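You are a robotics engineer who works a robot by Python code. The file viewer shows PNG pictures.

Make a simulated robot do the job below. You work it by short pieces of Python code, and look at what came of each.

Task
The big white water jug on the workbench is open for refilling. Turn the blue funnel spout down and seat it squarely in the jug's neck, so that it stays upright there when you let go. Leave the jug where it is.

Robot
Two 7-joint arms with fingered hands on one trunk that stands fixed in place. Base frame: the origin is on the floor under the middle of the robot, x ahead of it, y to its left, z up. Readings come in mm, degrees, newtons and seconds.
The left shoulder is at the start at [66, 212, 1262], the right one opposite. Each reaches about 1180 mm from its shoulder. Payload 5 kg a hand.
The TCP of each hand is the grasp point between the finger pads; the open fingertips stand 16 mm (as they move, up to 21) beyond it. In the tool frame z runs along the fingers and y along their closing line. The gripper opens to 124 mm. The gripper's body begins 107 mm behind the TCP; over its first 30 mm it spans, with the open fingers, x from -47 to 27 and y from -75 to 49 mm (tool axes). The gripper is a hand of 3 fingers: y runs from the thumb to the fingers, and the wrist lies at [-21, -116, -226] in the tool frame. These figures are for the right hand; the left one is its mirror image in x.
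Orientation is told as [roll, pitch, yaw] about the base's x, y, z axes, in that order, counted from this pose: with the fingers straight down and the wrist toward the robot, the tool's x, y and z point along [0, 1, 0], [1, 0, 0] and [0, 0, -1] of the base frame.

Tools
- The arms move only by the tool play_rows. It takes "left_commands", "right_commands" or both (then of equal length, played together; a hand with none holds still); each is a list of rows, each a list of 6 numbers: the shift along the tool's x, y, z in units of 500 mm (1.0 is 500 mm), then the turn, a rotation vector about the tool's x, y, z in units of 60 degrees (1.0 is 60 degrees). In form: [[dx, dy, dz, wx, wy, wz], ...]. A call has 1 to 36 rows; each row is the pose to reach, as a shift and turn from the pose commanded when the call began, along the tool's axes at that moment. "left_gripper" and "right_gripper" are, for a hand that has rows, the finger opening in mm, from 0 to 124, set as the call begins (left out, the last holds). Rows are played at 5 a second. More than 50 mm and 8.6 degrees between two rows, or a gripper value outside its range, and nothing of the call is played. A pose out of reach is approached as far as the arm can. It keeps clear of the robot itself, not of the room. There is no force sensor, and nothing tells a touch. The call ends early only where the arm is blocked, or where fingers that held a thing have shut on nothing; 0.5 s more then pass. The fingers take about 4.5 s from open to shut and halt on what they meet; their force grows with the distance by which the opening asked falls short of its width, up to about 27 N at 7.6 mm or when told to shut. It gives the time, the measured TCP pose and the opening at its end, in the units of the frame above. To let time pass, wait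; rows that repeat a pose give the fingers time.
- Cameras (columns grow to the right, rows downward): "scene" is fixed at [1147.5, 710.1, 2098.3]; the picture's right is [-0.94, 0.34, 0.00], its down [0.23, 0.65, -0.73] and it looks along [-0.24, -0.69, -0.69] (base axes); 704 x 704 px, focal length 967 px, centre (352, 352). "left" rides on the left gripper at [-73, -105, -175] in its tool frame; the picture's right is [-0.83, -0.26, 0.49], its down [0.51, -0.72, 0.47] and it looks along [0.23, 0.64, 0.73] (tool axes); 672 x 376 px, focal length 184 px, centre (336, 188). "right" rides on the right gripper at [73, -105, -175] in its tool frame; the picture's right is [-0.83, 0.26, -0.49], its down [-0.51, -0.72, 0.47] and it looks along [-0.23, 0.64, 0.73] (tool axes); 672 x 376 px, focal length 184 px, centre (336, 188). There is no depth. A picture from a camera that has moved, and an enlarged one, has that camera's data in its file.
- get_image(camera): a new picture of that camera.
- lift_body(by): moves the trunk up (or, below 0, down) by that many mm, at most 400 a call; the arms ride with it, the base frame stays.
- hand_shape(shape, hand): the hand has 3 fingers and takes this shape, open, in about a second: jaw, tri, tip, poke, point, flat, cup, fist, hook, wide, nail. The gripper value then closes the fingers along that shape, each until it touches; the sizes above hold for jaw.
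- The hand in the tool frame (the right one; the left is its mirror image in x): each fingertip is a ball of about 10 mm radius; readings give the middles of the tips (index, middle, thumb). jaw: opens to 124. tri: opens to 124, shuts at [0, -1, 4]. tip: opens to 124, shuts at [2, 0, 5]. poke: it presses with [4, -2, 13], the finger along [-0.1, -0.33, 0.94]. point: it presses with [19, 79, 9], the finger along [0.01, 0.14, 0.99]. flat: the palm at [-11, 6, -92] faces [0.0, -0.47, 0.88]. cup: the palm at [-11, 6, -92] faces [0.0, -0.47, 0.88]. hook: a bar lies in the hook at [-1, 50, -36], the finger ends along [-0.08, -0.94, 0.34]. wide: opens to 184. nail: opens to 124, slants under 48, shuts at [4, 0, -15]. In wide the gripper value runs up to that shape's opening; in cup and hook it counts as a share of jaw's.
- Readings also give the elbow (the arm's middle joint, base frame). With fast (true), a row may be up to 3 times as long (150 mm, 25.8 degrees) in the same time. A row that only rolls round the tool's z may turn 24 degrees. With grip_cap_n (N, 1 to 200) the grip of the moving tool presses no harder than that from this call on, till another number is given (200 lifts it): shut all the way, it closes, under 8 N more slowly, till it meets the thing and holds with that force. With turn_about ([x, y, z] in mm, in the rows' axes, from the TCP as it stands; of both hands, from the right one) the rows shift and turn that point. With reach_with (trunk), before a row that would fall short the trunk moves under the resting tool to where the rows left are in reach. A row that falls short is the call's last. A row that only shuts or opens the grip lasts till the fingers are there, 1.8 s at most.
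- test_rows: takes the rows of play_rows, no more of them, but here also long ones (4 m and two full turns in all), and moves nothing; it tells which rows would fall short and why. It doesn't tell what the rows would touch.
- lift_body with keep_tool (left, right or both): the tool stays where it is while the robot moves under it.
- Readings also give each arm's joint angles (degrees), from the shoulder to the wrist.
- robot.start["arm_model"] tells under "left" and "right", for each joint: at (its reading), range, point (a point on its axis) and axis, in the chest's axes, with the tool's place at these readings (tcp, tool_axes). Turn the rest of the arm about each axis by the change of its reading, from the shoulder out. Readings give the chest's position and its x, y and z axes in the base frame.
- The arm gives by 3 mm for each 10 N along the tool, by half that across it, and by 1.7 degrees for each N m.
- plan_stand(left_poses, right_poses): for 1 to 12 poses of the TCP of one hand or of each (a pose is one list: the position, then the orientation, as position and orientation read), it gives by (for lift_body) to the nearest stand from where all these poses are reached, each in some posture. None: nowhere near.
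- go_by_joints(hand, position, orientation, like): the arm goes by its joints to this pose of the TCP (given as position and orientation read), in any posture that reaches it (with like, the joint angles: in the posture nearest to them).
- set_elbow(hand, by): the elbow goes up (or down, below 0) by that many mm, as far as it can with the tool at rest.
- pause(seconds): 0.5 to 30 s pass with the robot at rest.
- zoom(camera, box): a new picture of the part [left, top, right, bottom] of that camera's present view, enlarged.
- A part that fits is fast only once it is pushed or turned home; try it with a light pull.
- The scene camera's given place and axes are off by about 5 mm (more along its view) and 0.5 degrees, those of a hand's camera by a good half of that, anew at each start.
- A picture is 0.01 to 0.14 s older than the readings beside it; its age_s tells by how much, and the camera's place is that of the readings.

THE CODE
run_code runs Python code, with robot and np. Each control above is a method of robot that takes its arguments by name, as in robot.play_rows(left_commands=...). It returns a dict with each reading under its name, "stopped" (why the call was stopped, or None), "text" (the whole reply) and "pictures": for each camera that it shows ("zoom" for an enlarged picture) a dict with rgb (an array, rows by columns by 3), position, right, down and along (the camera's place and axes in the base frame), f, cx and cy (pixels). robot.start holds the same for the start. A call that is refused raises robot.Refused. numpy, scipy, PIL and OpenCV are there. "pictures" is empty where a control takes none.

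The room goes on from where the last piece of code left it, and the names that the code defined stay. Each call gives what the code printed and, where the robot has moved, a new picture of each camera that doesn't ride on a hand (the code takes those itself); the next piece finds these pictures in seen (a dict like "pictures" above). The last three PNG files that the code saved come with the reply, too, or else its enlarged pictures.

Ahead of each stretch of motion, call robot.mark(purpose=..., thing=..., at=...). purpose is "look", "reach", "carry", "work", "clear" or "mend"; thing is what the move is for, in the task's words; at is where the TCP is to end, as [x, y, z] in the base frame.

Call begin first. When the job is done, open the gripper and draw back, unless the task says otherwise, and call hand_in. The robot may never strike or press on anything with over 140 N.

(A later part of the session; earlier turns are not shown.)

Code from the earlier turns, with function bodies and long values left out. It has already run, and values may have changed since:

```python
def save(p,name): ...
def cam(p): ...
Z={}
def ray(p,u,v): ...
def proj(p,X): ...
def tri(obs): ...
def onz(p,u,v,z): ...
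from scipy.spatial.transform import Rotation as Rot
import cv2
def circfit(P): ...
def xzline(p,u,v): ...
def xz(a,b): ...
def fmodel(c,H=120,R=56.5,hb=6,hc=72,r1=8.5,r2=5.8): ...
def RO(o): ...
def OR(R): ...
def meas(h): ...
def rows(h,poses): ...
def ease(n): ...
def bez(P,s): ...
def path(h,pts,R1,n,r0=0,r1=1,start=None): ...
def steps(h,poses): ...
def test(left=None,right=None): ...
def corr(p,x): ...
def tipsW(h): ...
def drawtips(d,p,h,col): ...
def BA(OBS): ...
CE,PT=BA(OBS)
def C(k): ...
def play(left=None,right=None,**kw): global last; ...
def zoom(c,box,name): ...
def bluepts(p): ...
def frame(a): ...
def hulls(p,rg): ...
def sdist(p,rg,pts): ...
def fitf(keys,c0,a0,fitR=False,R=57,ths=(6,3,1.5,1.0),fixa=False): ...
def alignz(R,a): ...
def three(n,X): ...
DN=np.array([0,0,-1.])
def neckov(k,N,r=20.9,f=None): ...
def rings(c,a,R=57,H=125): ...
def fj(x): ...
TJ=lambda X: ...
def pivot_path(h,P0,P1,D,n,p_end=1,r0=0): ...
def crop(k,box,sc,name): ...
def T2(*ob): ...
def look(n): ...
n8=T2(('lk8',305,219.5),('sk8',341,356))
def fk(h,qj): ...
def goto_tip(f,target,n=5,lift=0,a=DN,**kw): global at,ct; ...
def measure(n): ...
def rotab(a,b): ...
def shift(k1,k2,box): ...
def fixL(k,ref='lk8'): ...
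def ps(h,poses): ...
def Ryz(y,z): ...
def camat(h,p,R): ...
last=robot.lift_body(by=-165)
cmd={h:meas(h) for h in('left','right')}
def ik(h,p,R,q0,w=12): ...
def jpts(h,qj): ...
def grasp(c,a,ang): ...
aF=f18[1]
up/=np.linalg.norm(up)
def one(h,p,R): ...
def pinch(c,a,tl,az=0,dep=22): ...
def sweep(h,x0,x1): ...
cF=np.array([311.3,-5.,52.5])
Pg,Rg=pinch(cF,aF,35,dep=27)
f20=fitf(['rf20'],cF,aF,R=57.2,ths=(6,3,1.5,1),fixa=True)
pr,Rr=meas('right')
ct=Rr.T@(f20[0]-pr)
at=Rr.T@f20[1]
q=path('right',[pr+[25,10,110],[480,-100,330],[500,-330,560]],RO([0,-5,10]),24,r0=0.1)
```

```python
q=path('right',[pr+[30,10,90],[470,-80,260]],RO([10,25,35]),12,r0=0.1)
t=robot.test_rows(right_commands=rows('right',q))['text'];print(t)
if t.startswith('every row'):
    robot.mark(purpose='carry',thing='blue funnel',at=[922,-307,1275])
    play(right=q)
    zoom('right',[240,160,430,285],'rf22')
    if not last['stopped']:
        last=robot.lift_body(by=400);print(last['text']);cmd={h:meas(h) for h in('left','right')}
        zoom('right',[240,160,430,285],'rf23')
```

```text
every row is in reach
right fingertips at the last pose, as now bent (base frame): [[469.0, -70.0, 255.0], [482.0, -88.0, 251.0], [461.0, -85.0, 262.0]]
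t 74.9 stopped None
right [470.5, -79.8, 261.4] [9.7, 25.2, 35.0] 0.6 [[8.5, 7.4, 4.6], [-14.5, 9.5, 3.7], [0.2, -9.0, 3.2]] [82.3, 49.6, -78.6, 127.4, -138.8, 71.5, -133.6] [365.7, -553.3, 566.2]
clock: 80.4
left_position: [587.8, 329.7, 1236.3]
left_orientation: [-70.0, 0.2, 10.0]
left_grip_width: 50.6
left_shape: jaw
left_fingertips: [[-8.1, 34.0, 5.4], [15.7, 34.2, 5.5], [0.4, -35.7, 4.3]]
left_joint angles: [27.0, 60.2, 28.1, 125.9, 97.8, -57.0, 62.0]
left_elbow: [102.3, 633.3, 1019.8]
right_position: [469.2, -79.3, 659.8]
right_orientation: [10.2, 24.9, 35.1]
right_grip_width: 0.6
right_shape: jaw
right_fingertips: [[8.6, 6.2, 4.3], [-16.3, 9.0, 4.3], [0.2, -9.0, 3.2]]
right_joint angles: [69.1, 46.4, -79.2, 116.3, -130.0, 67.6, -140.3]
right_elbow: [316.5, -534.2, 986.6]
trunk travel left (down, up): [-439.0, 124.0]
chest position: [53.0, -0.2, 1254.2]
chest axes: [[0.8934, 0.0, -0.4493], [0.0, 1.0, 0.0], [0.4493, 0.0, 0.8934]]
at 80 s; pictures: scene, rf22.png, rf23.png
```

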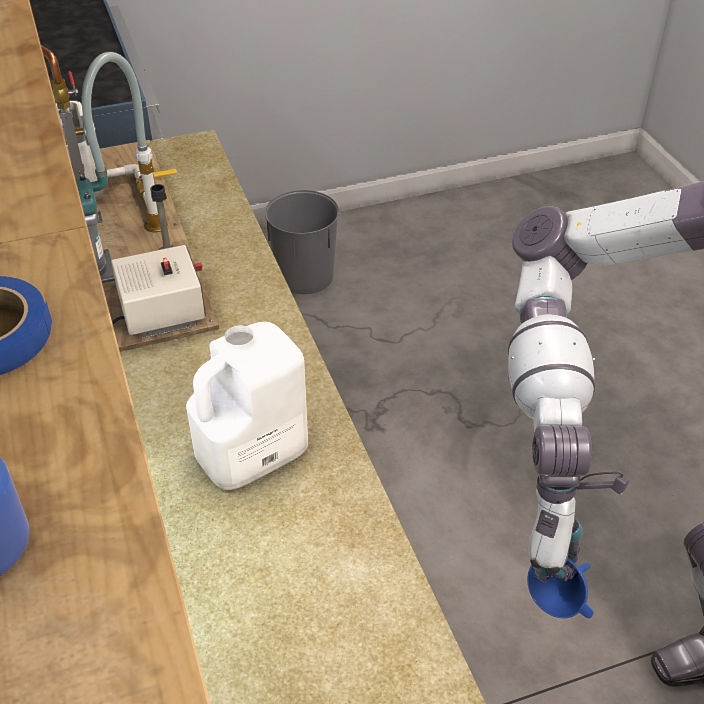

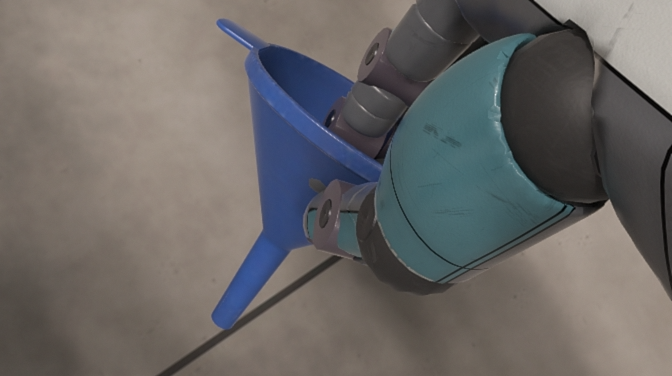

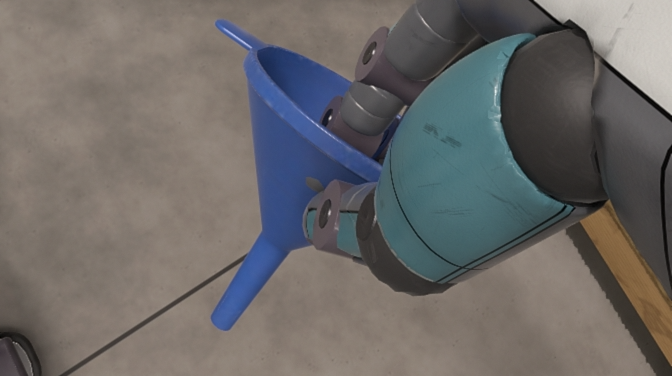

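```python
zoom('scene',[510,535,610,635],'sf23')
pr,Rr=meas('right');f23=fitf(['rf23','sf23'],pr+Rr@ct,Rr@at,R=57.2,ths=(10,6,3,1.5,1));ct=Rr.T@(f23[0]-pr);at=Rr.T@f23[1];print(ct,at)
for yaw in(0,15,30):
    Rs=RO([0,-33,yaw]);Rs=rotab(Rs@at,DN)@Rs;Pa=n8[0]+[0,0,125+20]-Rs@ct
    q=path('right',[[600,-200,950],[640,-280,1400],Pa+[-60,0,50],Pa],Rs,34,r1=0.6)
    print(yaw,Pa,OR(Rs),steps('right',q));test(right=q+[(Pa-[0,0,90],Rs)])
    x=np.array(last['right_joint angles'])
    for p,R in q[5::4]:
        x,m,e=ik('right',p,R,x,w=25);print('  ',p.round(0),x.round(0),round(m,1),'tip',(p+R@(ct+125*at)).round(0),'rim',(p+R@ct).round(0))
```

```text
['rf23', 'sf23'] c [500.3  -58.64 631.97] a*100 [-79.84 -40.16 -44.86] R 57.2 {'rf23': (120, 0.46), 'sf23': (261, 0.2)}
[-2.65 45.57  9.2 ] [-0.01 -0.61  0.79]
0 [ 922.9  -307.09 1277.61] [  0.69 -37.81  -0.4 ] (np.float64(53.025835147289584), np.float64(5.552777451697686))
every row is in reach
right fingertips at the last pose, as now bent (base frame): [[931.0, -296.0, 1191.0], [933.0, -321.0, 1192.0], [917.0, -305.0, 1181.0]]
   [ 506. -114.  751.] [  87.   56.  -92.  128. -138.   61. -124.] 16.4 tip [ 454. -134.  653.] rim [544. -97. 732.]
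   [ 559. -165.  909.] [  84.   66.  -74.  139. -145.   67. -118.] 4.5 tip [ 539. -174.  799.] rim [ 604. -154.  903.]
   [ 629. -221. 1098.] [  96.   72.  -65.  142. -144.   70. -113.] 2.2 tip [ 644. -224.  987.] rim [ 674. -217. 1108.]
   [ 716. -266. 1244.] [ 112.   71.  -67.  132. -143.   68. -114.] 12.2 tip [ 753. -268. 1139.] rim [ 758. -267. 1263.]
   [ 807. -293. 1304.] [ 119.   65.  -72.  117. -140.   62. -120.] 23.7 tip [ 849. -295. 1200.] rim [ 849. -295. 1325.]
   [ 878. -304. 1302.] [ 122.   61.  -76.  106. -140.   56. -122.] 23.7 tip [ 919. -307. 1197.] rim [ 919. -307. 1322.]
   [ 914. -307. 1284.] [ 122.   58.  -79.  101. -142.   52. -122.] 22.5 tip [ 955. -310. 1180.] rim [ 955. -310. 1305.]
   [ 923. -307. 1278.] [ 122.   57.  -80.  100. -142.   51. -122.] 21.9 tip [ 965. -310. 1173.] rim [ 965. -310. 1298.]
15 [ 923.59 -317.97 1277.61] [  0.69 -37.81  14.6 ] (np.float64(53.11063321249349), np.float64(5.118082678522906))
every row is in reach
right fingertips at the last pose, as now bent (base frame): [[929.0, -305.0, 1191.0], [937.0, -329.0, 1192.0], [918.0, -317.0, 1182.0]]
   [ 506. -114.  751.] [  87.   56.  -93.  127. -135.   58. -127.] 17.0 tip [ 455. -134.  653.] rim [543. -94. 732.]
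   [ 559. -166.  909.] [  82.   69.  -72.  138. -139.   59. -127.] 6.2 tip [ 539. -173.  798.] rim [ 602. -149.  904.]
   [ 629. -222. 1098.] [  87.   76.  -56.  139. -134.   54. -127.] 5.4 tip [ 644. -219.  987.] rim [ 673. -210. 1108.]
   [ 716. -270. 1244.] [ 105.   76.  -61.  128. -130.   49. -130.] 16.2 tip [ 753. -262. 1139.] rim [ 758. -261. 1263.]
   [ 808. -300. 1304.] [ 120.   70.  -73.  112. -123.   44. -138.] 31.6 tip [ 849. -292. 1200.] rim [ 849. -292. 1325.]
   [ 878. -314. 1302.] [ 126.   64.  -82.  101. -120.   38. -142.] 30.1 tip [ 919. -306. 1197.] rim [ 919. -306. 1322.]
   [ 914. -318. 1284.] [ 128.   62.  -87.   96. -120.   33. -143.] 29.5 tip [ 955. -310. 1180.] rim [ 955. -310. 1305.]
   [ 924. -318. 1278.] [ 128.   61.  -89.   94. -120.   32. -142.] 29.6 tip [ 965. -310. 1173.] rim [ 965. -310. 1298.]
30 [ 927.07 -328.29 1277.61] [  0.69 -37.81  29.6 ] (np.float64(53.236304065272826), np.float64(4.892135974946973))
right hand would fall short: row 24, 25, 26, 27, 28, 29, 30, 31, 32, 33, 34, 35 (row 24: joint 7 at its end (1 is at the shoulder); short by 11.0 mm and 1.0 degrees; another posture of the arm reaches the last pose; with reach_with the robot looks for a place from which the rows are in reach)
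right fingertips at the last pose, as now bent (base frame): [[930.0, -314.0, 1191.0], [943.0, -335.0, 1192.0], [922.0, -329.0, 1182.0]]
   [ 506. -114.  751.] [  89.   57.  -95.  126. -133.   55. -131.] 17.8 tip [ 455. -134.  653.] rim [542. -92. 732.]
   [ 559. -166.  909.] [  93.   71.  -83.  135. -132.   48. -134.] 8.6 tip [ 539. -172.  798.] rim [ 600. -143.  904.]
   [ 630. -224. 1098.] [ 108.   81.  -79.  134. -119.   38. -142.] 10.1 tip [ 642. -215.  987.] rim [ 670. -203. 1108.]
   [ 717. -274. 1244.] [ 122.   79.  -80.  121. -105.   32. -155.] 16.8 tip [ 751. -257. 1139.] rim [ 755. -255. 1263.]
   [ 810. -307. 1304.] [ 122.   71.  -75.  105.  -92.   34. -171.] 1.4 tip [ 847. -289. 1200.] rim [ 847. -289. 1325.]
   [ 882. -323. 1302.] [ 111.   63.  -63.   93.  -90.   38. -181.] -8.6 tip [ 919. -305. 1197.] rim [ 919. -305. 1322.]
   [ 918. -328. 1284.] [ 108.   59.  -59.   87.  -90.   39. -185.] -13.3 tip [ 955. -310. 1180.] rim [ 955. -310. 1305.]
   [ 927. -328. 1278.] [ 107.   58.  -58.   85.  -90.   38. -186.] -14.4 tip [ 965. -310. 1173.] rim [ 965. -310. 1298.]
at 80 s; pictures: scene, sf23.png, orf23.png, osf23.png
```

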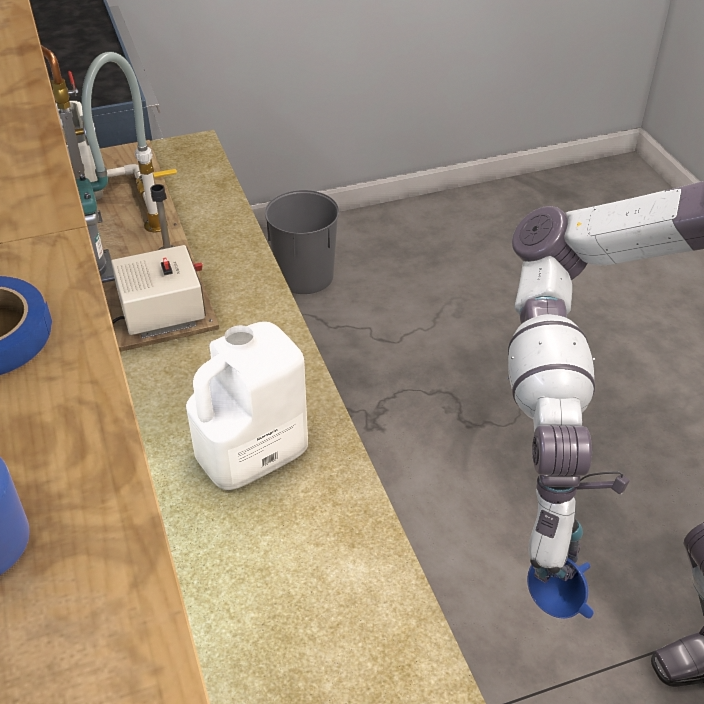

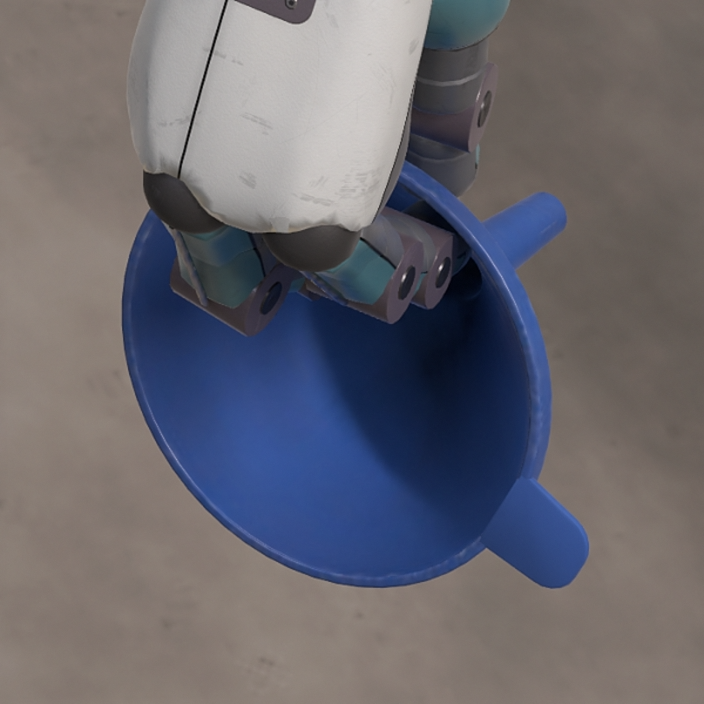

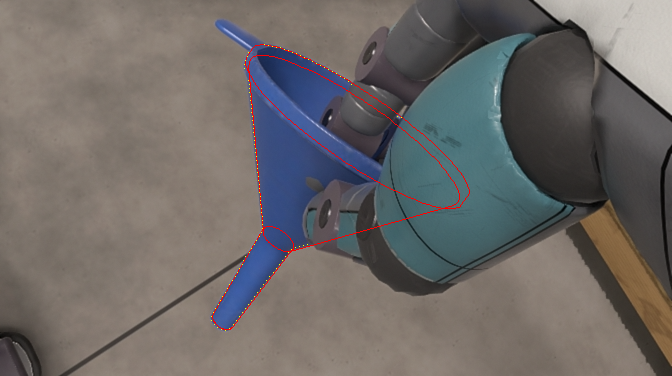

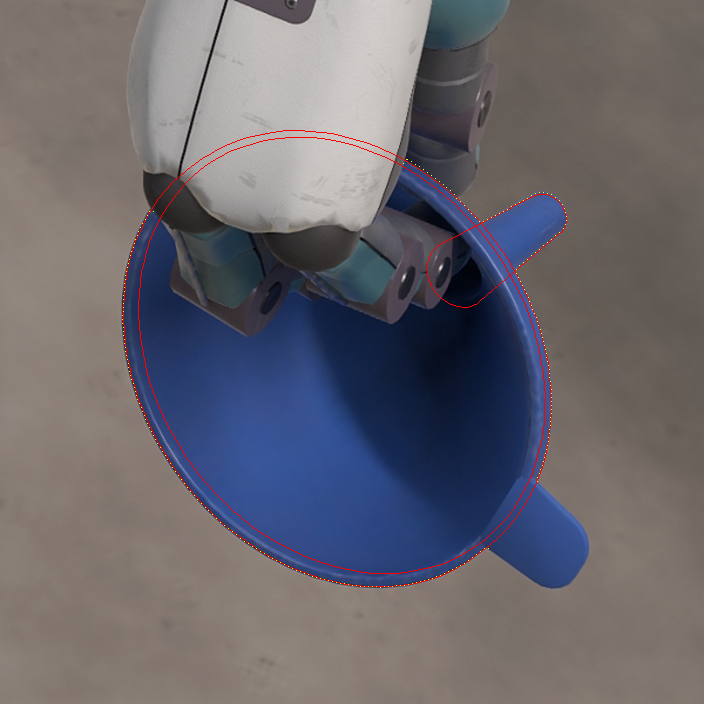

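```python
Rs=RO([0,-33,0]);Rs=rotab(Rs@at,DN)@Rs;Pa=n8[0]+[0,0,125+12]-Rs@ct
qq=[cmd['right']]+path('right',[[600,-200,950],[640,-280,1400],Pa+[-55,0,60],Pa],Rs,2000,r1=0.6)
L=np.r_[0,np.cumsum([np.linalg.norm(a[0]-b[0]) for a,b in zip(qq,qq[1:])])]
q=[qq[min(np.searchsorted(L,s*L[-1]),2000)] for s in ease(32)];q[-1]=(Pa,Rs)
print(steps('right',q))
t=robot.test_rows(right_commands=rows('right',q+[(Pa-[0,0,45],Rs),(Pa-[0,0,85],Rs)]))['text'];print(t)
if t.startswith('every row'):
    play(right=q)
    def boxfor(h,X,half):
        p=robot.get_image(camera=h)['pictures'][h];c=proj(corr(p,CE['slr'.index(h[0])]),X);s=half*p['f']/((X-p['position'])@p['along']);w=1 if h=='scene' else 1.78
        return [c[0]-s*w,c[1]-s,c[0]+s*w,c[1]+s]
    BX={'rm':boxfor('right',n8[0]+[0,0,70],100),'lm':boxfor('left',n8[0]+[0,0,60],95),'sm':[170,225,320,375],'rk':[275,235,345,285],'lk':boxfor('left',n8[0]+[0,0,15],45),'sk':[210,305,270,365]}
    def look(n):
        for k,b in BX.items():zoom({'r':'right','l':'left','s':'scene'}[k[0]],b,k+n)
    look('24')
```

```text
(np.float64(44.59269232124458), np.float64(4.534777169553997))
every row is in reach
right fingertips at the last pose, as now bent (base frame): [[931.0, -296.0, 1188.0], [932.0, -321.0, 1189.0], [917.0, -305.0, 1178.0]]
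t 87.3 stopped None
right [921.3, -304.6, 1272.6] [0.5, -37.9, -0.3] 0.6 [[8.6, 6.2, 4.3], [-16.3, 9.0, 4.3], [0.2, -9.0, 3.2]] [100.5, 51.8, -50.7, 100.0, -145.9, 59.9, -135.1] [381.8, -571.0, 1177.7]
at 87 s; pictures: scene, rk24.png, lk24.png, sk24.png
```

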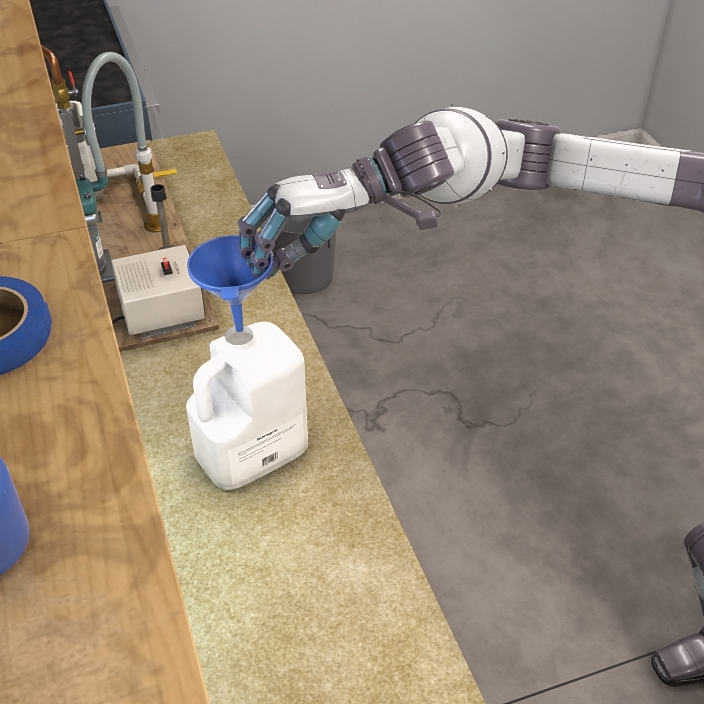

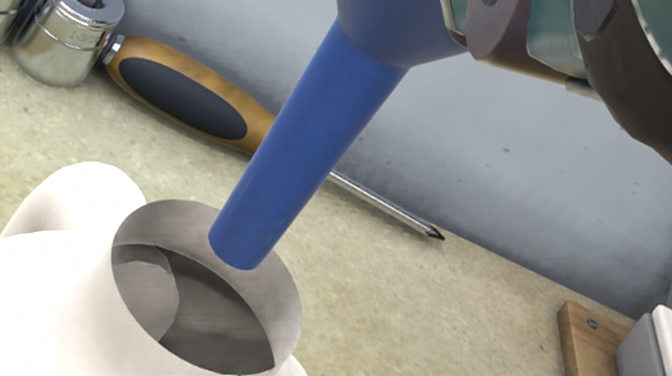

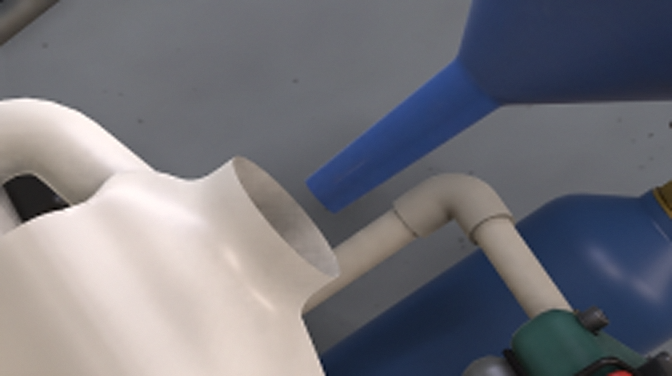

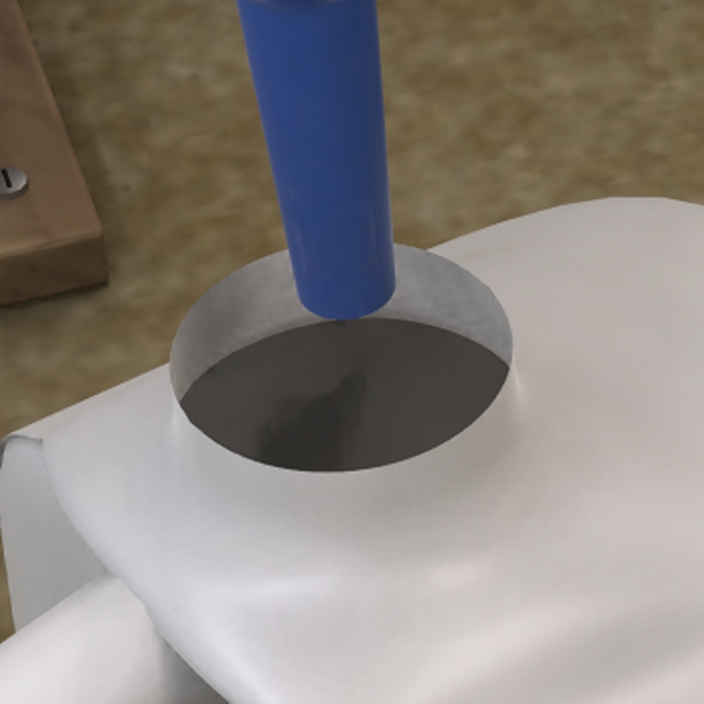

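```python
from scipy.ndimage import map_coordinates
from scipy.optimize import minimize
NK=n8[0];BX['rk']=[272,232,348,290]
def regneck(k,rad=4):
    p=C(k);g=cv2.GaussianBlur(p['rgb'].astype(np.float32),(0,0),1.3)
    gx=cv2.Sobel(g,cv2.CV_32F,1,0)/8;gy=cv2.Sobel(g,cv2.CV_32F,0,1)/8
    th=np.linspace(0,2*np.pi,160,endpoint=False);E=proj(p,NK+20.7*np.c_[np.cos(th),np.sin(th),0*th]);T=np.roll(E,1,0)-np.roll(E,-1,0);Nn=np.c_[T[:,1],-T[:,0]]/np.linalg.norm(T,axis=1)[:,None]
    dep=(NK-p['position'])@p['along'];sc=p['f']/dep;c=E.mean(0)
    def score(d):
        Q=c+(E-c)*(1+d[2]/100)+d[:2]-0.5;v=0
        for ch in range(3):v=v+(map_coordinates(gx[...,ch],[Q[:,1],Q[:,0]],order=1)*Nn[:,0]+map_coordinates(gy[...,ch],[Q[:,1],Q[:,0]],order=1)*Nn[:,1])**2
        return -np.mean(v**0.2)
    rr=np.arange(-rad*sc,rad*sc,1.5);b=min(((score(np.array([u,v,0])),u,v) for u in rr for v in rr))
    x0=np.array([b[1],b[2],0]);d=minimize(score,x0,method='Nelder-Mead',options=dict(initial_simplex=np.r_[[x0],x0+np.eye(3)])).x
    return -(p['right']*d[0]+p['down']*d[1])/sc,d
def measure(n,take=True,f0=None):
    global ct,at
    if take:look(n)
    for c in'rls':
        sh,d=regneck(c+'k'+n);print(c,'reg',sh,round(d[2],1),end='; ')
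        for k in(c+'k'+n,c+'m'+n):Z[k]['position']=Z[k]['position']+sh
    pr,Rr=meas('right');print()
    f=fitf([k+n for k in('rm','sm','rk','lk','sk')],*(f0 or (pr+Rr@ct,Rr@at)),R=57.2,ths=(8,4,2,1,0.7))
    print('TIP',f[0]+125*f[1]-NK,'seat',f[0]+58*f[1]-NK,'in hand',Rr.T@(f[0]-pr),100*Rr.T@f[1])
    ct=Rr.T@(f[0]-pr);at=Rr.T@f[1]
    for c in'rls':neckov(c+'k'+n,NK,r=20.7,f=f)
    return f
f24=measure('24')
```

```text
r reg [-0.94 -2.68 -1.46] 2.5; l reg [-1.5  -3.58  1.34] 1.9; s reg [ 0.43  0.33 -0.48] 1.7; 
['rm24', 'sm24', 'rk24', 'lk24', 'sk24'] c [ 965.9  -308.31 1290.01] a*100 [ -2.27  -1.16 -99.97] R 57.2 {'rm24': (49, 0.39), 'sm24': (247, 0.32), 'rk24': (101, 0.26), 'lk24': (122, 0.33), 'sk24': (168, 0.19)}
TIP [-1.49  0.16 11.79] seat [ 0.03  0.94 78.77] in hand [-3.59 45.9  13.64] [ -1.85 -63.2   77.48]
at 87 s; pictures: nrk24.png, nlk24.png, nsk24.png
```

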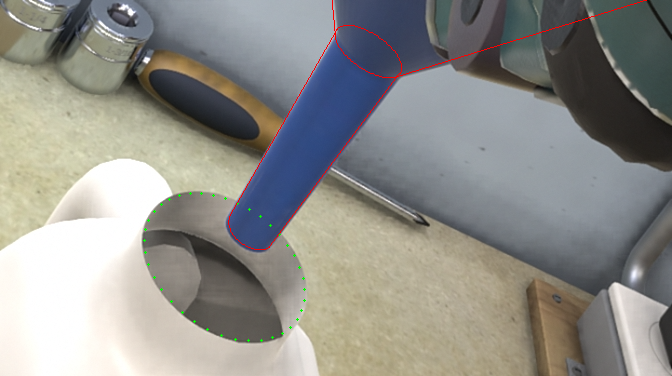

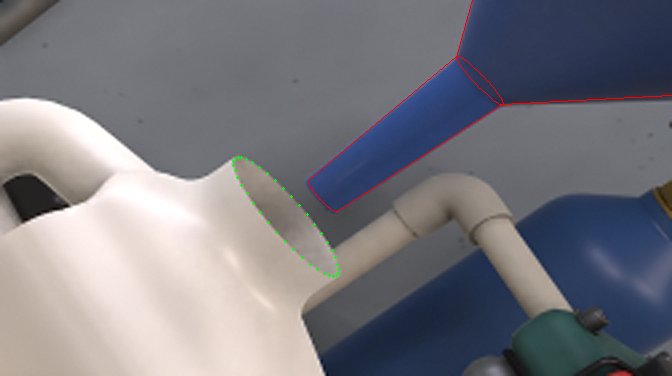

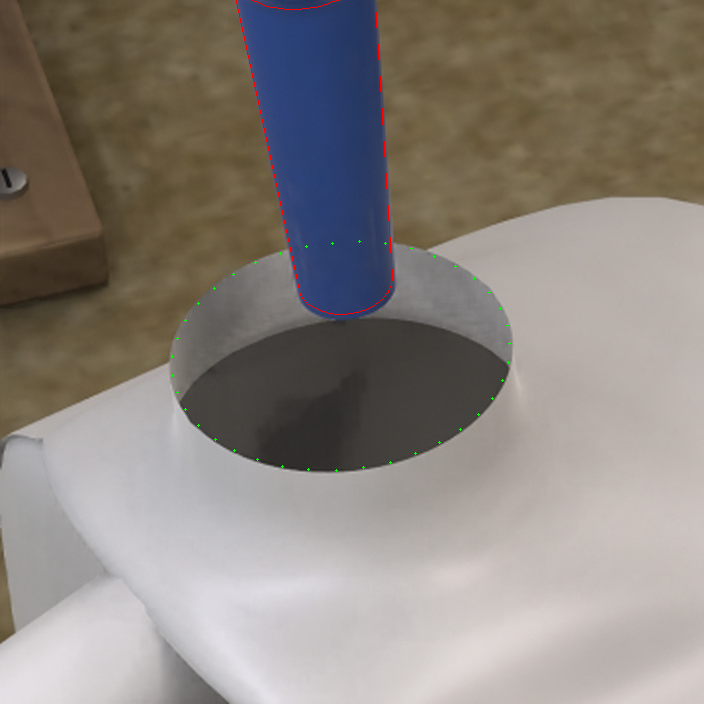

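```python
def mv(f,target,n=5,a=DN,lift=0,front=True):
    tip=f[0]+125*f[1];p0,R0_=cmd['right'];P0=p0+R0_@(ct+125*at);dP=NK+np.array(target)-tip
    rv=Rot.from_matrix(rotab(f[1],a if a is not None else f[1])).as_rotvec();q=[]
    for s in ease(n):
        r=1-(1-s)**3 if front else s;Dr=Rot.from_rotvec(rv*r).as_matrix()
        P=P0+dP*[r,r,0];P[2]+=bez([[0],[lift],[dP[2]]],s)[0] if lift else dP[2]*s
        q.append((P+Dr@(p0-P0),Dr@R0_))
    play(right=q);print('cmd',cmd['right'][0])
robot.mark(purpose='carry',thing='blue funnel',at=[float(x) for x in Pa-[0,0,78]])
mv(f24,[0,0,-6],n=5)
f25=measure('25')
```

```text
t 88.6 stopped None
right [922.0, -305.1, 1254.1] [1.0, -39.1, -0.6] 0.7 [[8.6, 6.2, 4.3], [-15.3, 9.1, 4.0], [0.2, -9.0, 3.2]] [98.1, 52.6, -50.6, 101.2, -148.4, 57.6, -132.8] [373.7, -573.9, 1167.8]
cmd [ 921.96 -308.5  1250.9 ]
r reg [-0.88 -2.05 -2.1 ] 2.6; l reg [-1.54 -3.74  1.43] 0.2; s reg [ 0.44  0.32 -0.47] 1.7; 
['rm25', 'sm25', 'rk25', 'lk25', 'sk25'] c [ 964.92 -311.06 1271.3 ] a*100 [   0.      0.73 -100.  ] R 57.2 {'rm25': (56, 0.42), 'sm25': (203, 0.29), 'rk25': (92, 0.17), 'lk25': (110, 0.3), 'sk25': (206, 0.21)}
TIP [ 0.38 -0.22 -6.96] seat [ 0.38 -0.71 60.04] in hand [-5.75 44.2  13.66] [ -0.62 -63.07  77.6 ]
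at 89 s; pictures: scene, nrk25.png, nlk25.png, nsk25.png
```

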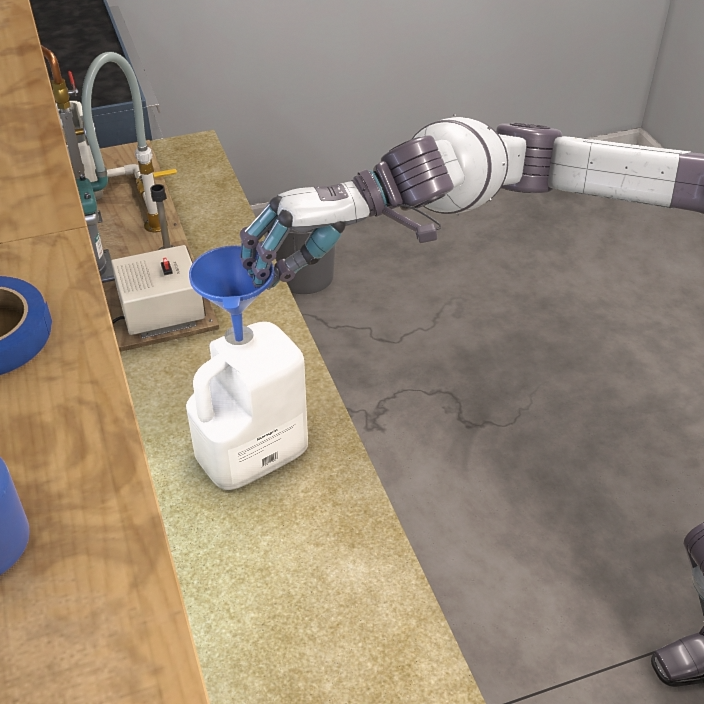

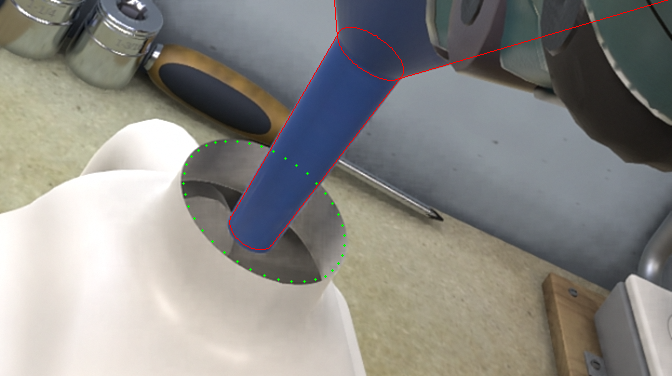

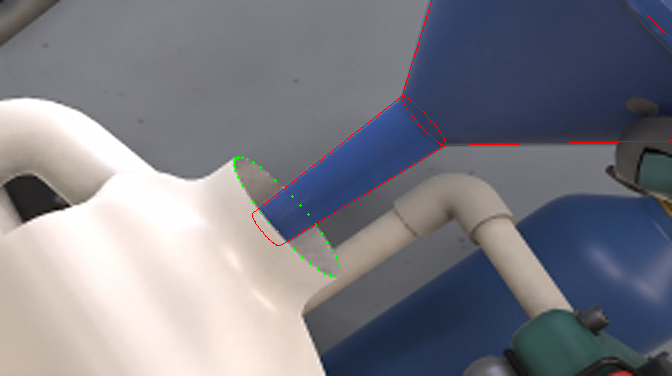

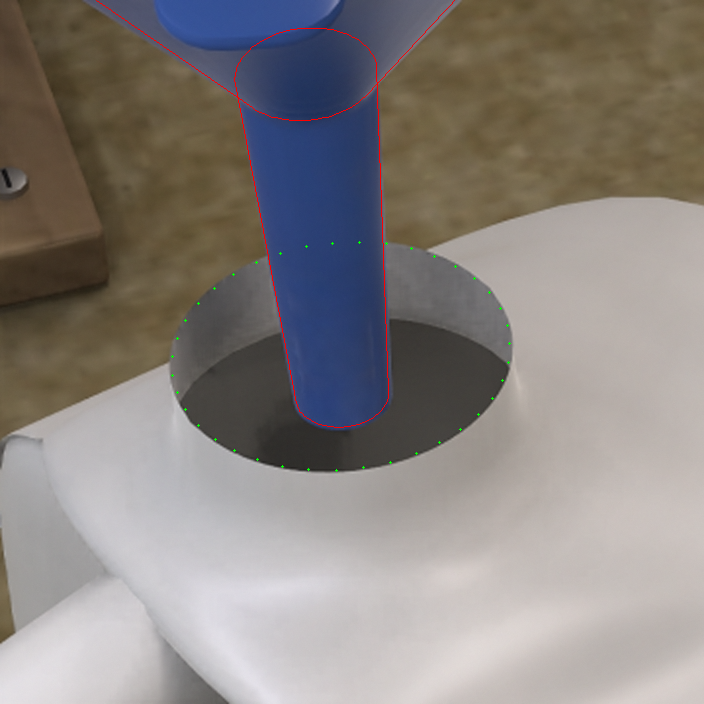

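```python
mv(f25,[0.1,0,-12],n=4,a=None)
f26=measure('26')
print('tab shift in hand px',shift('rk25','rk26',(300,20,420,130)))
```

```text
t 89.7 stopped None
right [921.0, -305.0, 1250.4] [1.0, -39.1, -0.6] 0.7 [[8.6, 6.2, 4.3], [-15.3, 9.1, 4.0], [0.2, -9.0, 3.2]] [97.6, 52.7, -50.6, 101.4, -148.8, 57.4, -132.5] [370.3, -578.8, 1163.3]
cmd [ 921.68 -308.28 1245.85]
r reg [-0.67 -1.49 -1.73] 2.9; l reg [-1.64 -3.82  1.34] 0.5; s reg [ 0.43  0.33 -0.47] 1.7; 
['rm26', 'sm26', 'rk26', 'lk26', 'sk26'] c [ 964.38 -310.95 1267.09] a*100 [   0.16    0.96 -100.  ] R 57.2 {'rm26': (54, 0.49), 'sm26': (199, 0.29), 'rk26': (100, 0.19), 'lk26': (107, 0.34), 'sk26': (225, 0.22)}
TIP [  0.03   0.17 -11.16] seat [-0.07 -0.48 55.84] in hand [-5.75 44.24 14.35] [ -0.39 -62.95  77.7 ]
tab shift in hand px [ 0.73 -1.16]
at 90 s; pictures: scene, nrk26.png, nlk26.png, nsk26.png
```

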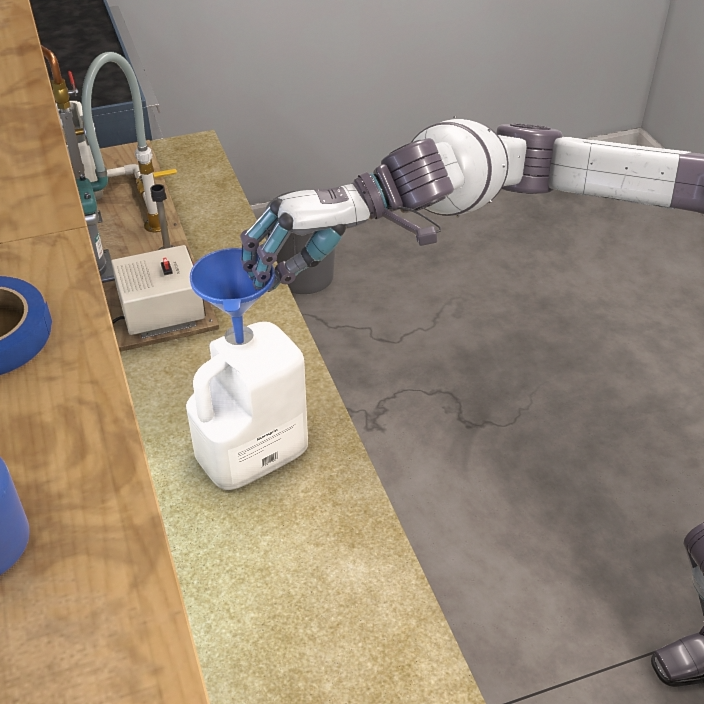

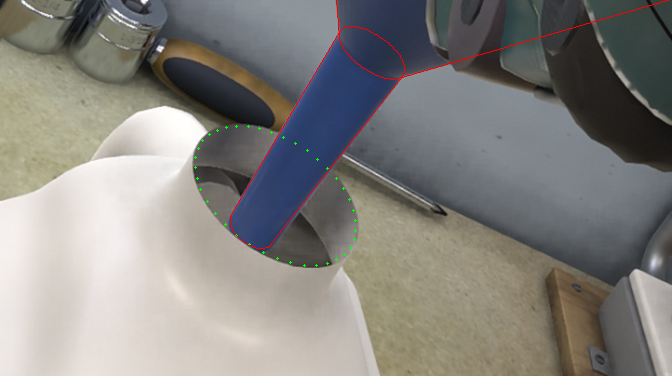

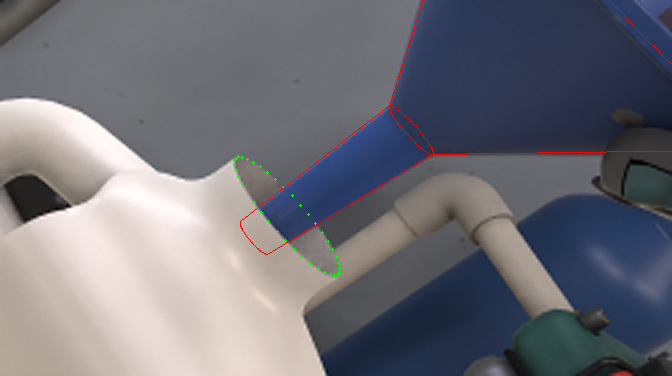

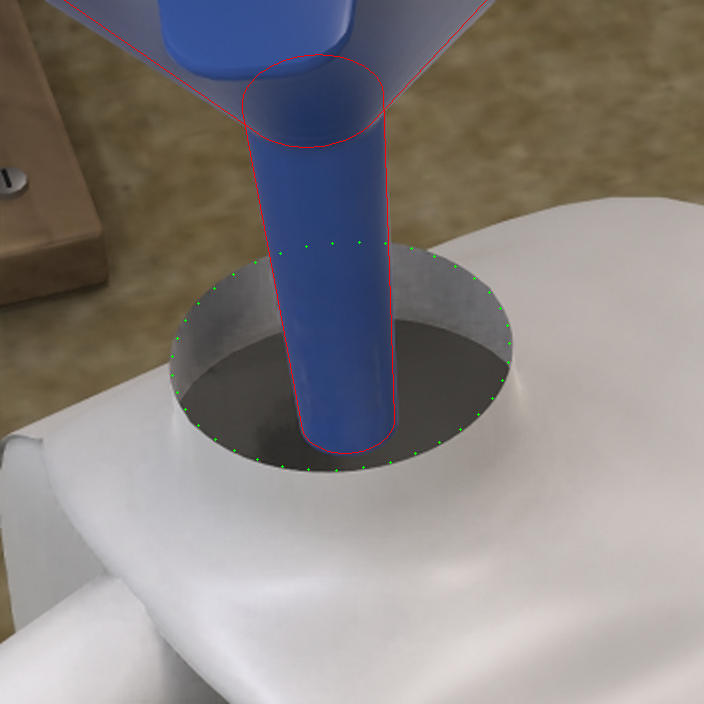

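```python
mv(f26,[0,0,-17],n=4)
f27=measure('27')
print('shift in hand px',shift('rk26','rk27',(300,20,420,130)))
```

```text
t 90.8 stopped None
right [919.9, -304.3, 1245.7] [0.2, -39.3, -0.1] 1.0 [[8.6, 6.2, 4.3], [-15.3, 9.1, 4.0], [0.2, -9.0, 3.2]] [97.3, 52.8, -50.8, 101.7, -149.5, 57.3, -132.4] [371.8, -574.9, 1164.0]
cmd [ 921.82 -307.4  1240.04]
r reg [-0.88 -2.26 -1.9 ] 2.6; l reg [-1.5  -1.36 -0.93] 1.1; s reg [ 0.43  0.32 -0.47] 1.7; 
['rm27', 'sm27', 'rk27', 'lk27', 'sk27'] c [ 961.45 -309.44 1267.04] a*100 [  8.29  -0.29 -99.66] R 57.2 {'rm27': (50, 0.34), 'sm27': (220, 0.32), 'rk27': (94, 0.24), 'lk27': (97, 0.26), 'sk27': (229, 0.25)}
TIP [  7.26   0.12 -10.78] seat [ 1.71  0.31 55.99] in hand [-5.1  45.68  9.79] [ -0.57 -56.71  82.36]
shift in hand px [  4.95 -18.43]
at 91 s; pictures: scene, nrk27.png, nlk27.png, nsk27.png
```

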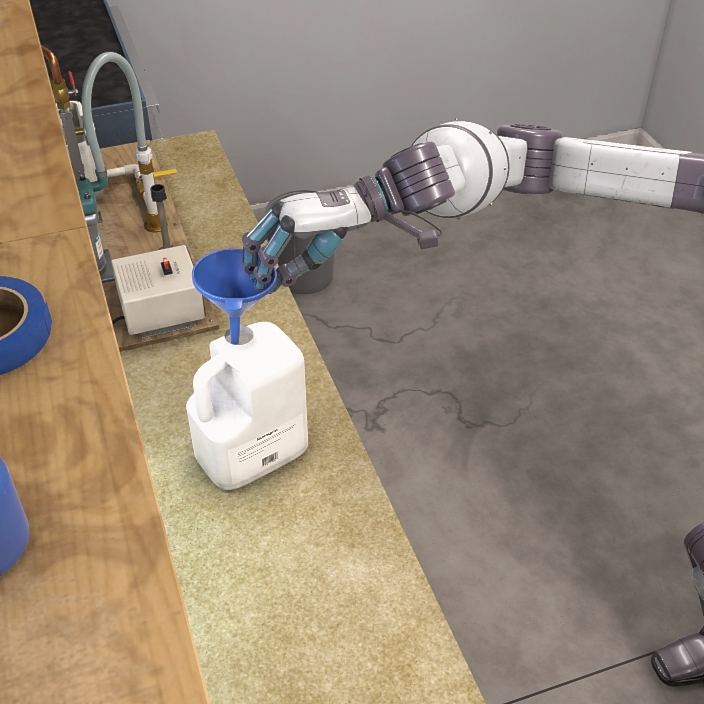

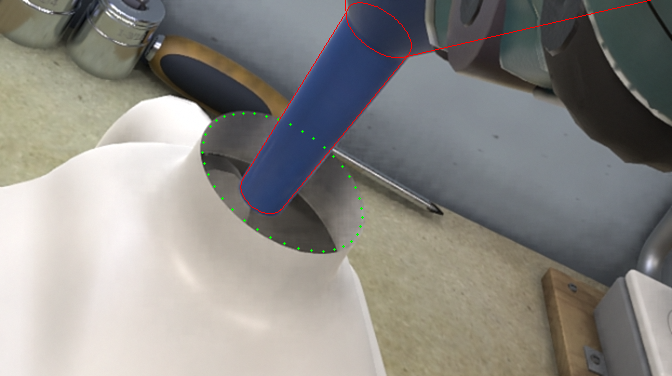

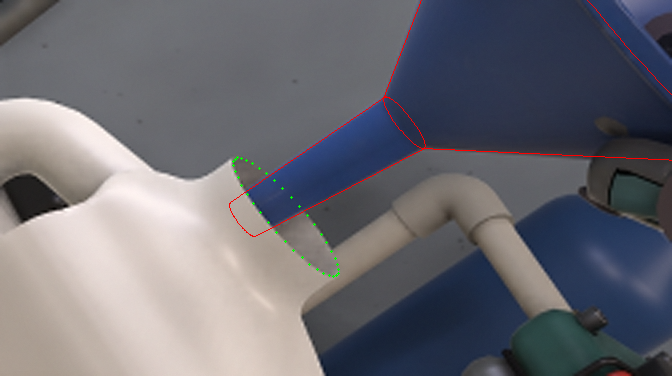

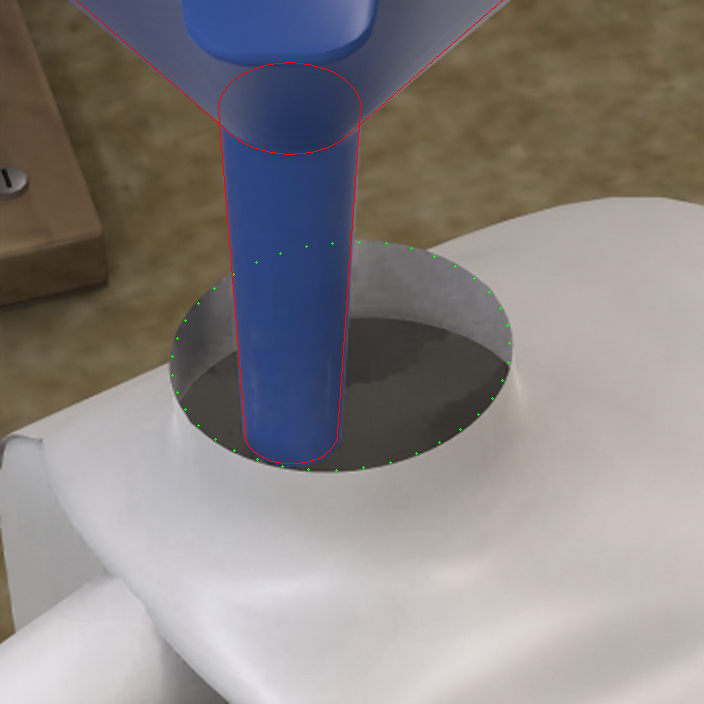

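```python
robot.mark(purpose='mend',thing='blue funnel',at=[float(x) for x in cmd['right'][0]+[-7,7.5,0]])
mv(f27,[0,7.5,-10.8],n=5,a=None,front=False)
f28=measure('28')
print('shift in hand px',shift('rk27','rk28',(300,20,420,130)))
```

```text
t 92.2 stopped None
right [914.1, -297.2, 1242.9] [0.1, -39.3, -0.2] 0.8 [[8.6, 6.2, 4.3], [-14.7, 8.0, 3.5], [0.6, -10.6, 4.0]] [96.9, 52.8, -50.8, 103.1, -150.3, 58.3, -131.4] [369.5, -575.8, 1162.6]
cmd [ 914.55 -300.02 1240.02]
r reg [-1.07 -2.9  -2.14] 2.5; l reg [-1.43 -1.37 -0.82] 0.4; s reg [ 0.44  0.31 -0.46] 1.7; 
['rm28', 'sm28', 'rk28', 'lk28', 'sk28'] c [ 953.54 -302.49 1267.32] a*100 [ 14.01  -2.46 -98.98] R 57.2 {'rm28': (53, 0.34), 'sm28': (233, 0.33), 'rk28': (74, 0.29), 'lk28': (99, 0.23), 'sk28': (223, 0.26)}
TIP [ 6.51  4.35 -9.66] seat [-2.88  6.   56.66] in hand [-5.16 46.    6.08] [ -2.56 -51.84  85.47]
shift in hand px [ 9.18 -8.93]
at 92 s; pictures: scene, nrk28.png, nlk28.png, nsk28.png
```

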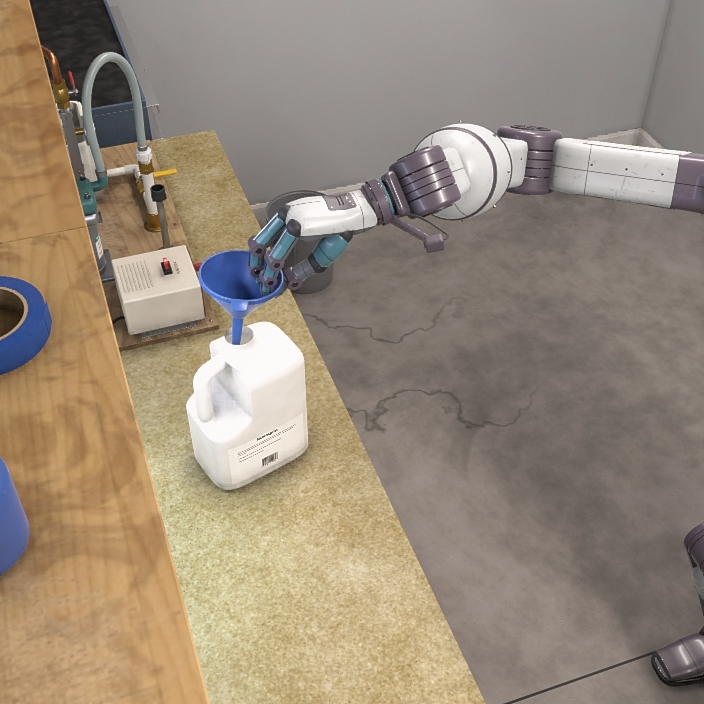

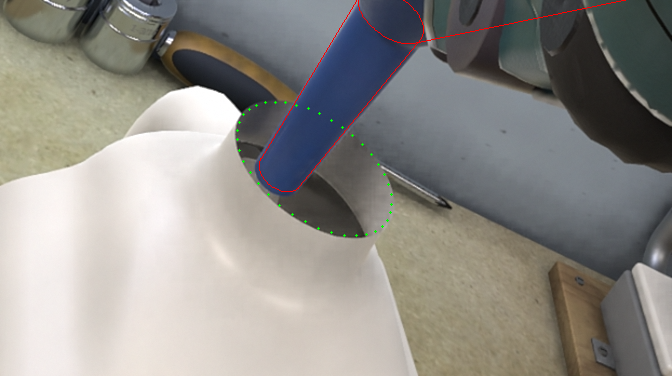

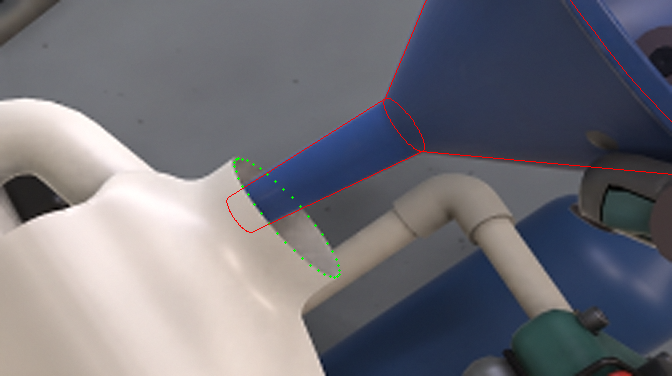

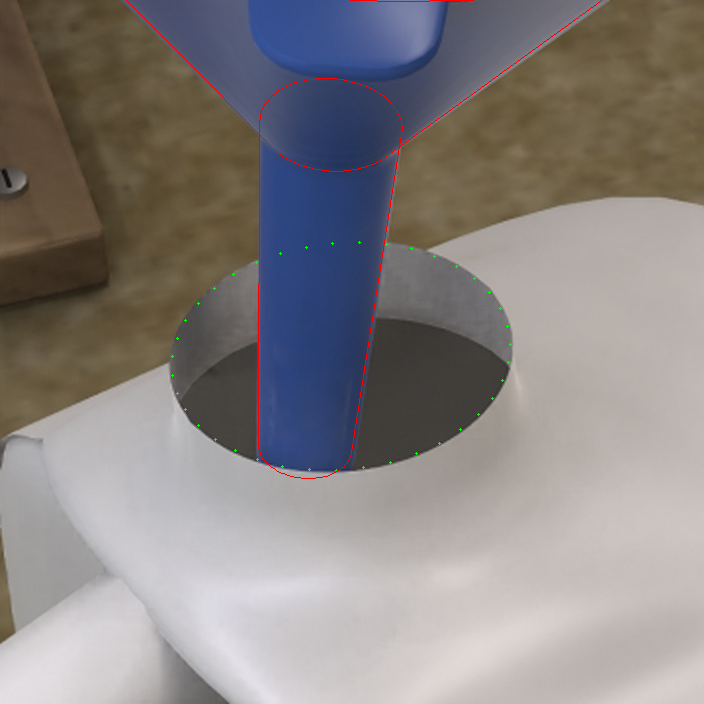

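```python
def tm(k1,k2,box):
    a,b=[cv2.cvtColor(Z[k]['rgb'],cv2.COLOR_RGB2GRAY).astype(np.float32) for k in(k1,k2)]
    T=a[box[1]:box[3],box[0]:box[2]];r=cv2.matchTemplate(b,T,cv2.TM_CCOEFF_NORMED);y,x=np.unravel_index(r.argmax(),r.shape)
    W=np.array([[1,0,x],[0,1,y]],np.float32);return cv2.findTransformECC(T,b,W,cv2.MOTION_TRANSLATION)[1][:,2]-box[:2]
for n in('25','26','27','28'):
    print(n,'left cam drift px',tm('lk25','lk'+n,(20,90,200,220)),'jug',tm('sk25','sk'+n,(480,180,700,400)),'right cam pos',Z['rk'+n]['position'])
for n in('26','28'):save(Z['lm'+n],'x'+n+'.png')
save(Z['sm28'],'y28.png')
```

```text
25 left cam drift px [-0.02 -0.  ] jug [-0.   -0.01] right cam pos [ 728.02 -235.55 1324.2 ]
26 left cam drift px [0.54 0.06] jug [ 0.08 -0.08] right cam pos [ 727.03 -234.99 1319.07]
27 left cam drift px [-1.37 -0.23] jug [-0.05  0.08] right cam pos [ 726.22 -234.26 1314.1 ]
28 left cam drift px [-0.66  0.11] jug [-0.02  0.09] right cam pos [ 720.43 -227.7  1311.36]
at 92 s; pictures: x26.png, x28.png, y28.png
```

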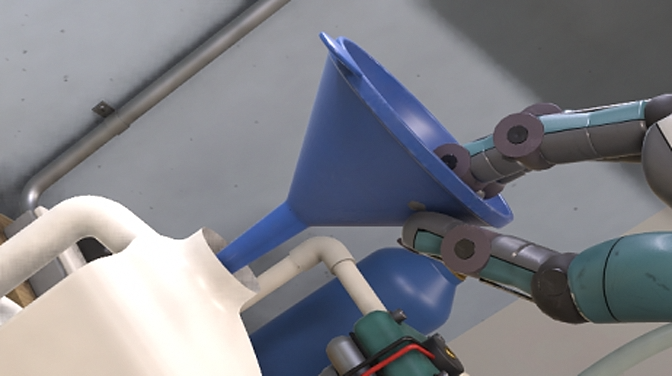

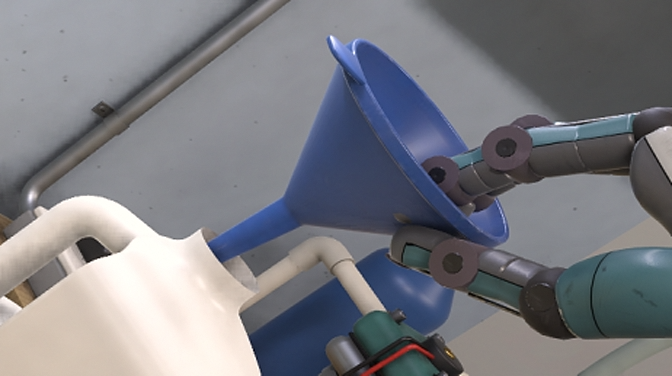

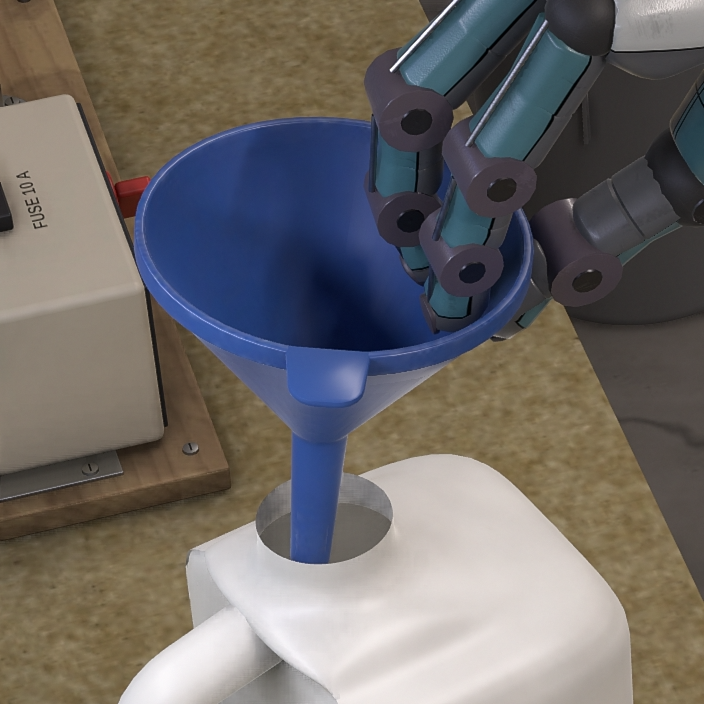

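```python
ah=np.array([-0.39,-62.95,77.7])+np.array([-2.56,-51.84,85.47]);ah/=np.linalg.norm(ah)
R1=rotab(cmd['right'][1]@ah,DN)@cmd['right'][1];P1=np.array([921.7,-307.8,1251.5])
robot.mark(purpose='mend',thing='blue funnel',at=[float(x) for x in P1])
play(right=path('right',[cmd['right'][0]+[0,0,8],P1],R1,6))
ct=np.array([-5.5,45,10.]);at=ah
f29=measure('29');print('jug',tm('sk25','sk29',(480,180,700,400)))
```

```text
t 93.7 stopped None
right [922.4, -304.8, 1252.8] [0.5, -35.3, -0.4] 1.1 [[8.6, 6.2, 4.3], [-14.7, 8.0, 3.5], [-0.3, -10.1, 2.8]] [100.1, 51.7, -51.3, 99.6, -144.5, 60.8, -135.5] [383.4, -571.5, 1175.9]
r reg [-0.79 -1.98 -1.23] 2.9; l reg [-0.79 -1.26  0.07] -0.0; s reg [ 0.43  0.33 -0.47] 1.7; 
['rm29', 'sm29', 'rk29', 'lk29', 'sk29'] c [ 964.87 -310.61 1270.06] a*100 [ -2.4   -0.2  -99.97] R 57.2 {'rm29': (46, 0.31), 'sm29': (201, 0.31), 'rk29': (97, 0.2), 'lk29': (109, 0.33), 'sk29': (209, 0.24)}
TIP [-2.68 -0.94 -8.16] seat [-1.07 -0.81 58.82] in hand [-5.61 44.67 10.43] [ -0.91 -59.73  80.2 ]
jug [ 0.12 -0.16]
at 94 s; pictures: scene, nrk29.png, nlk29.png, nsk29.png
```

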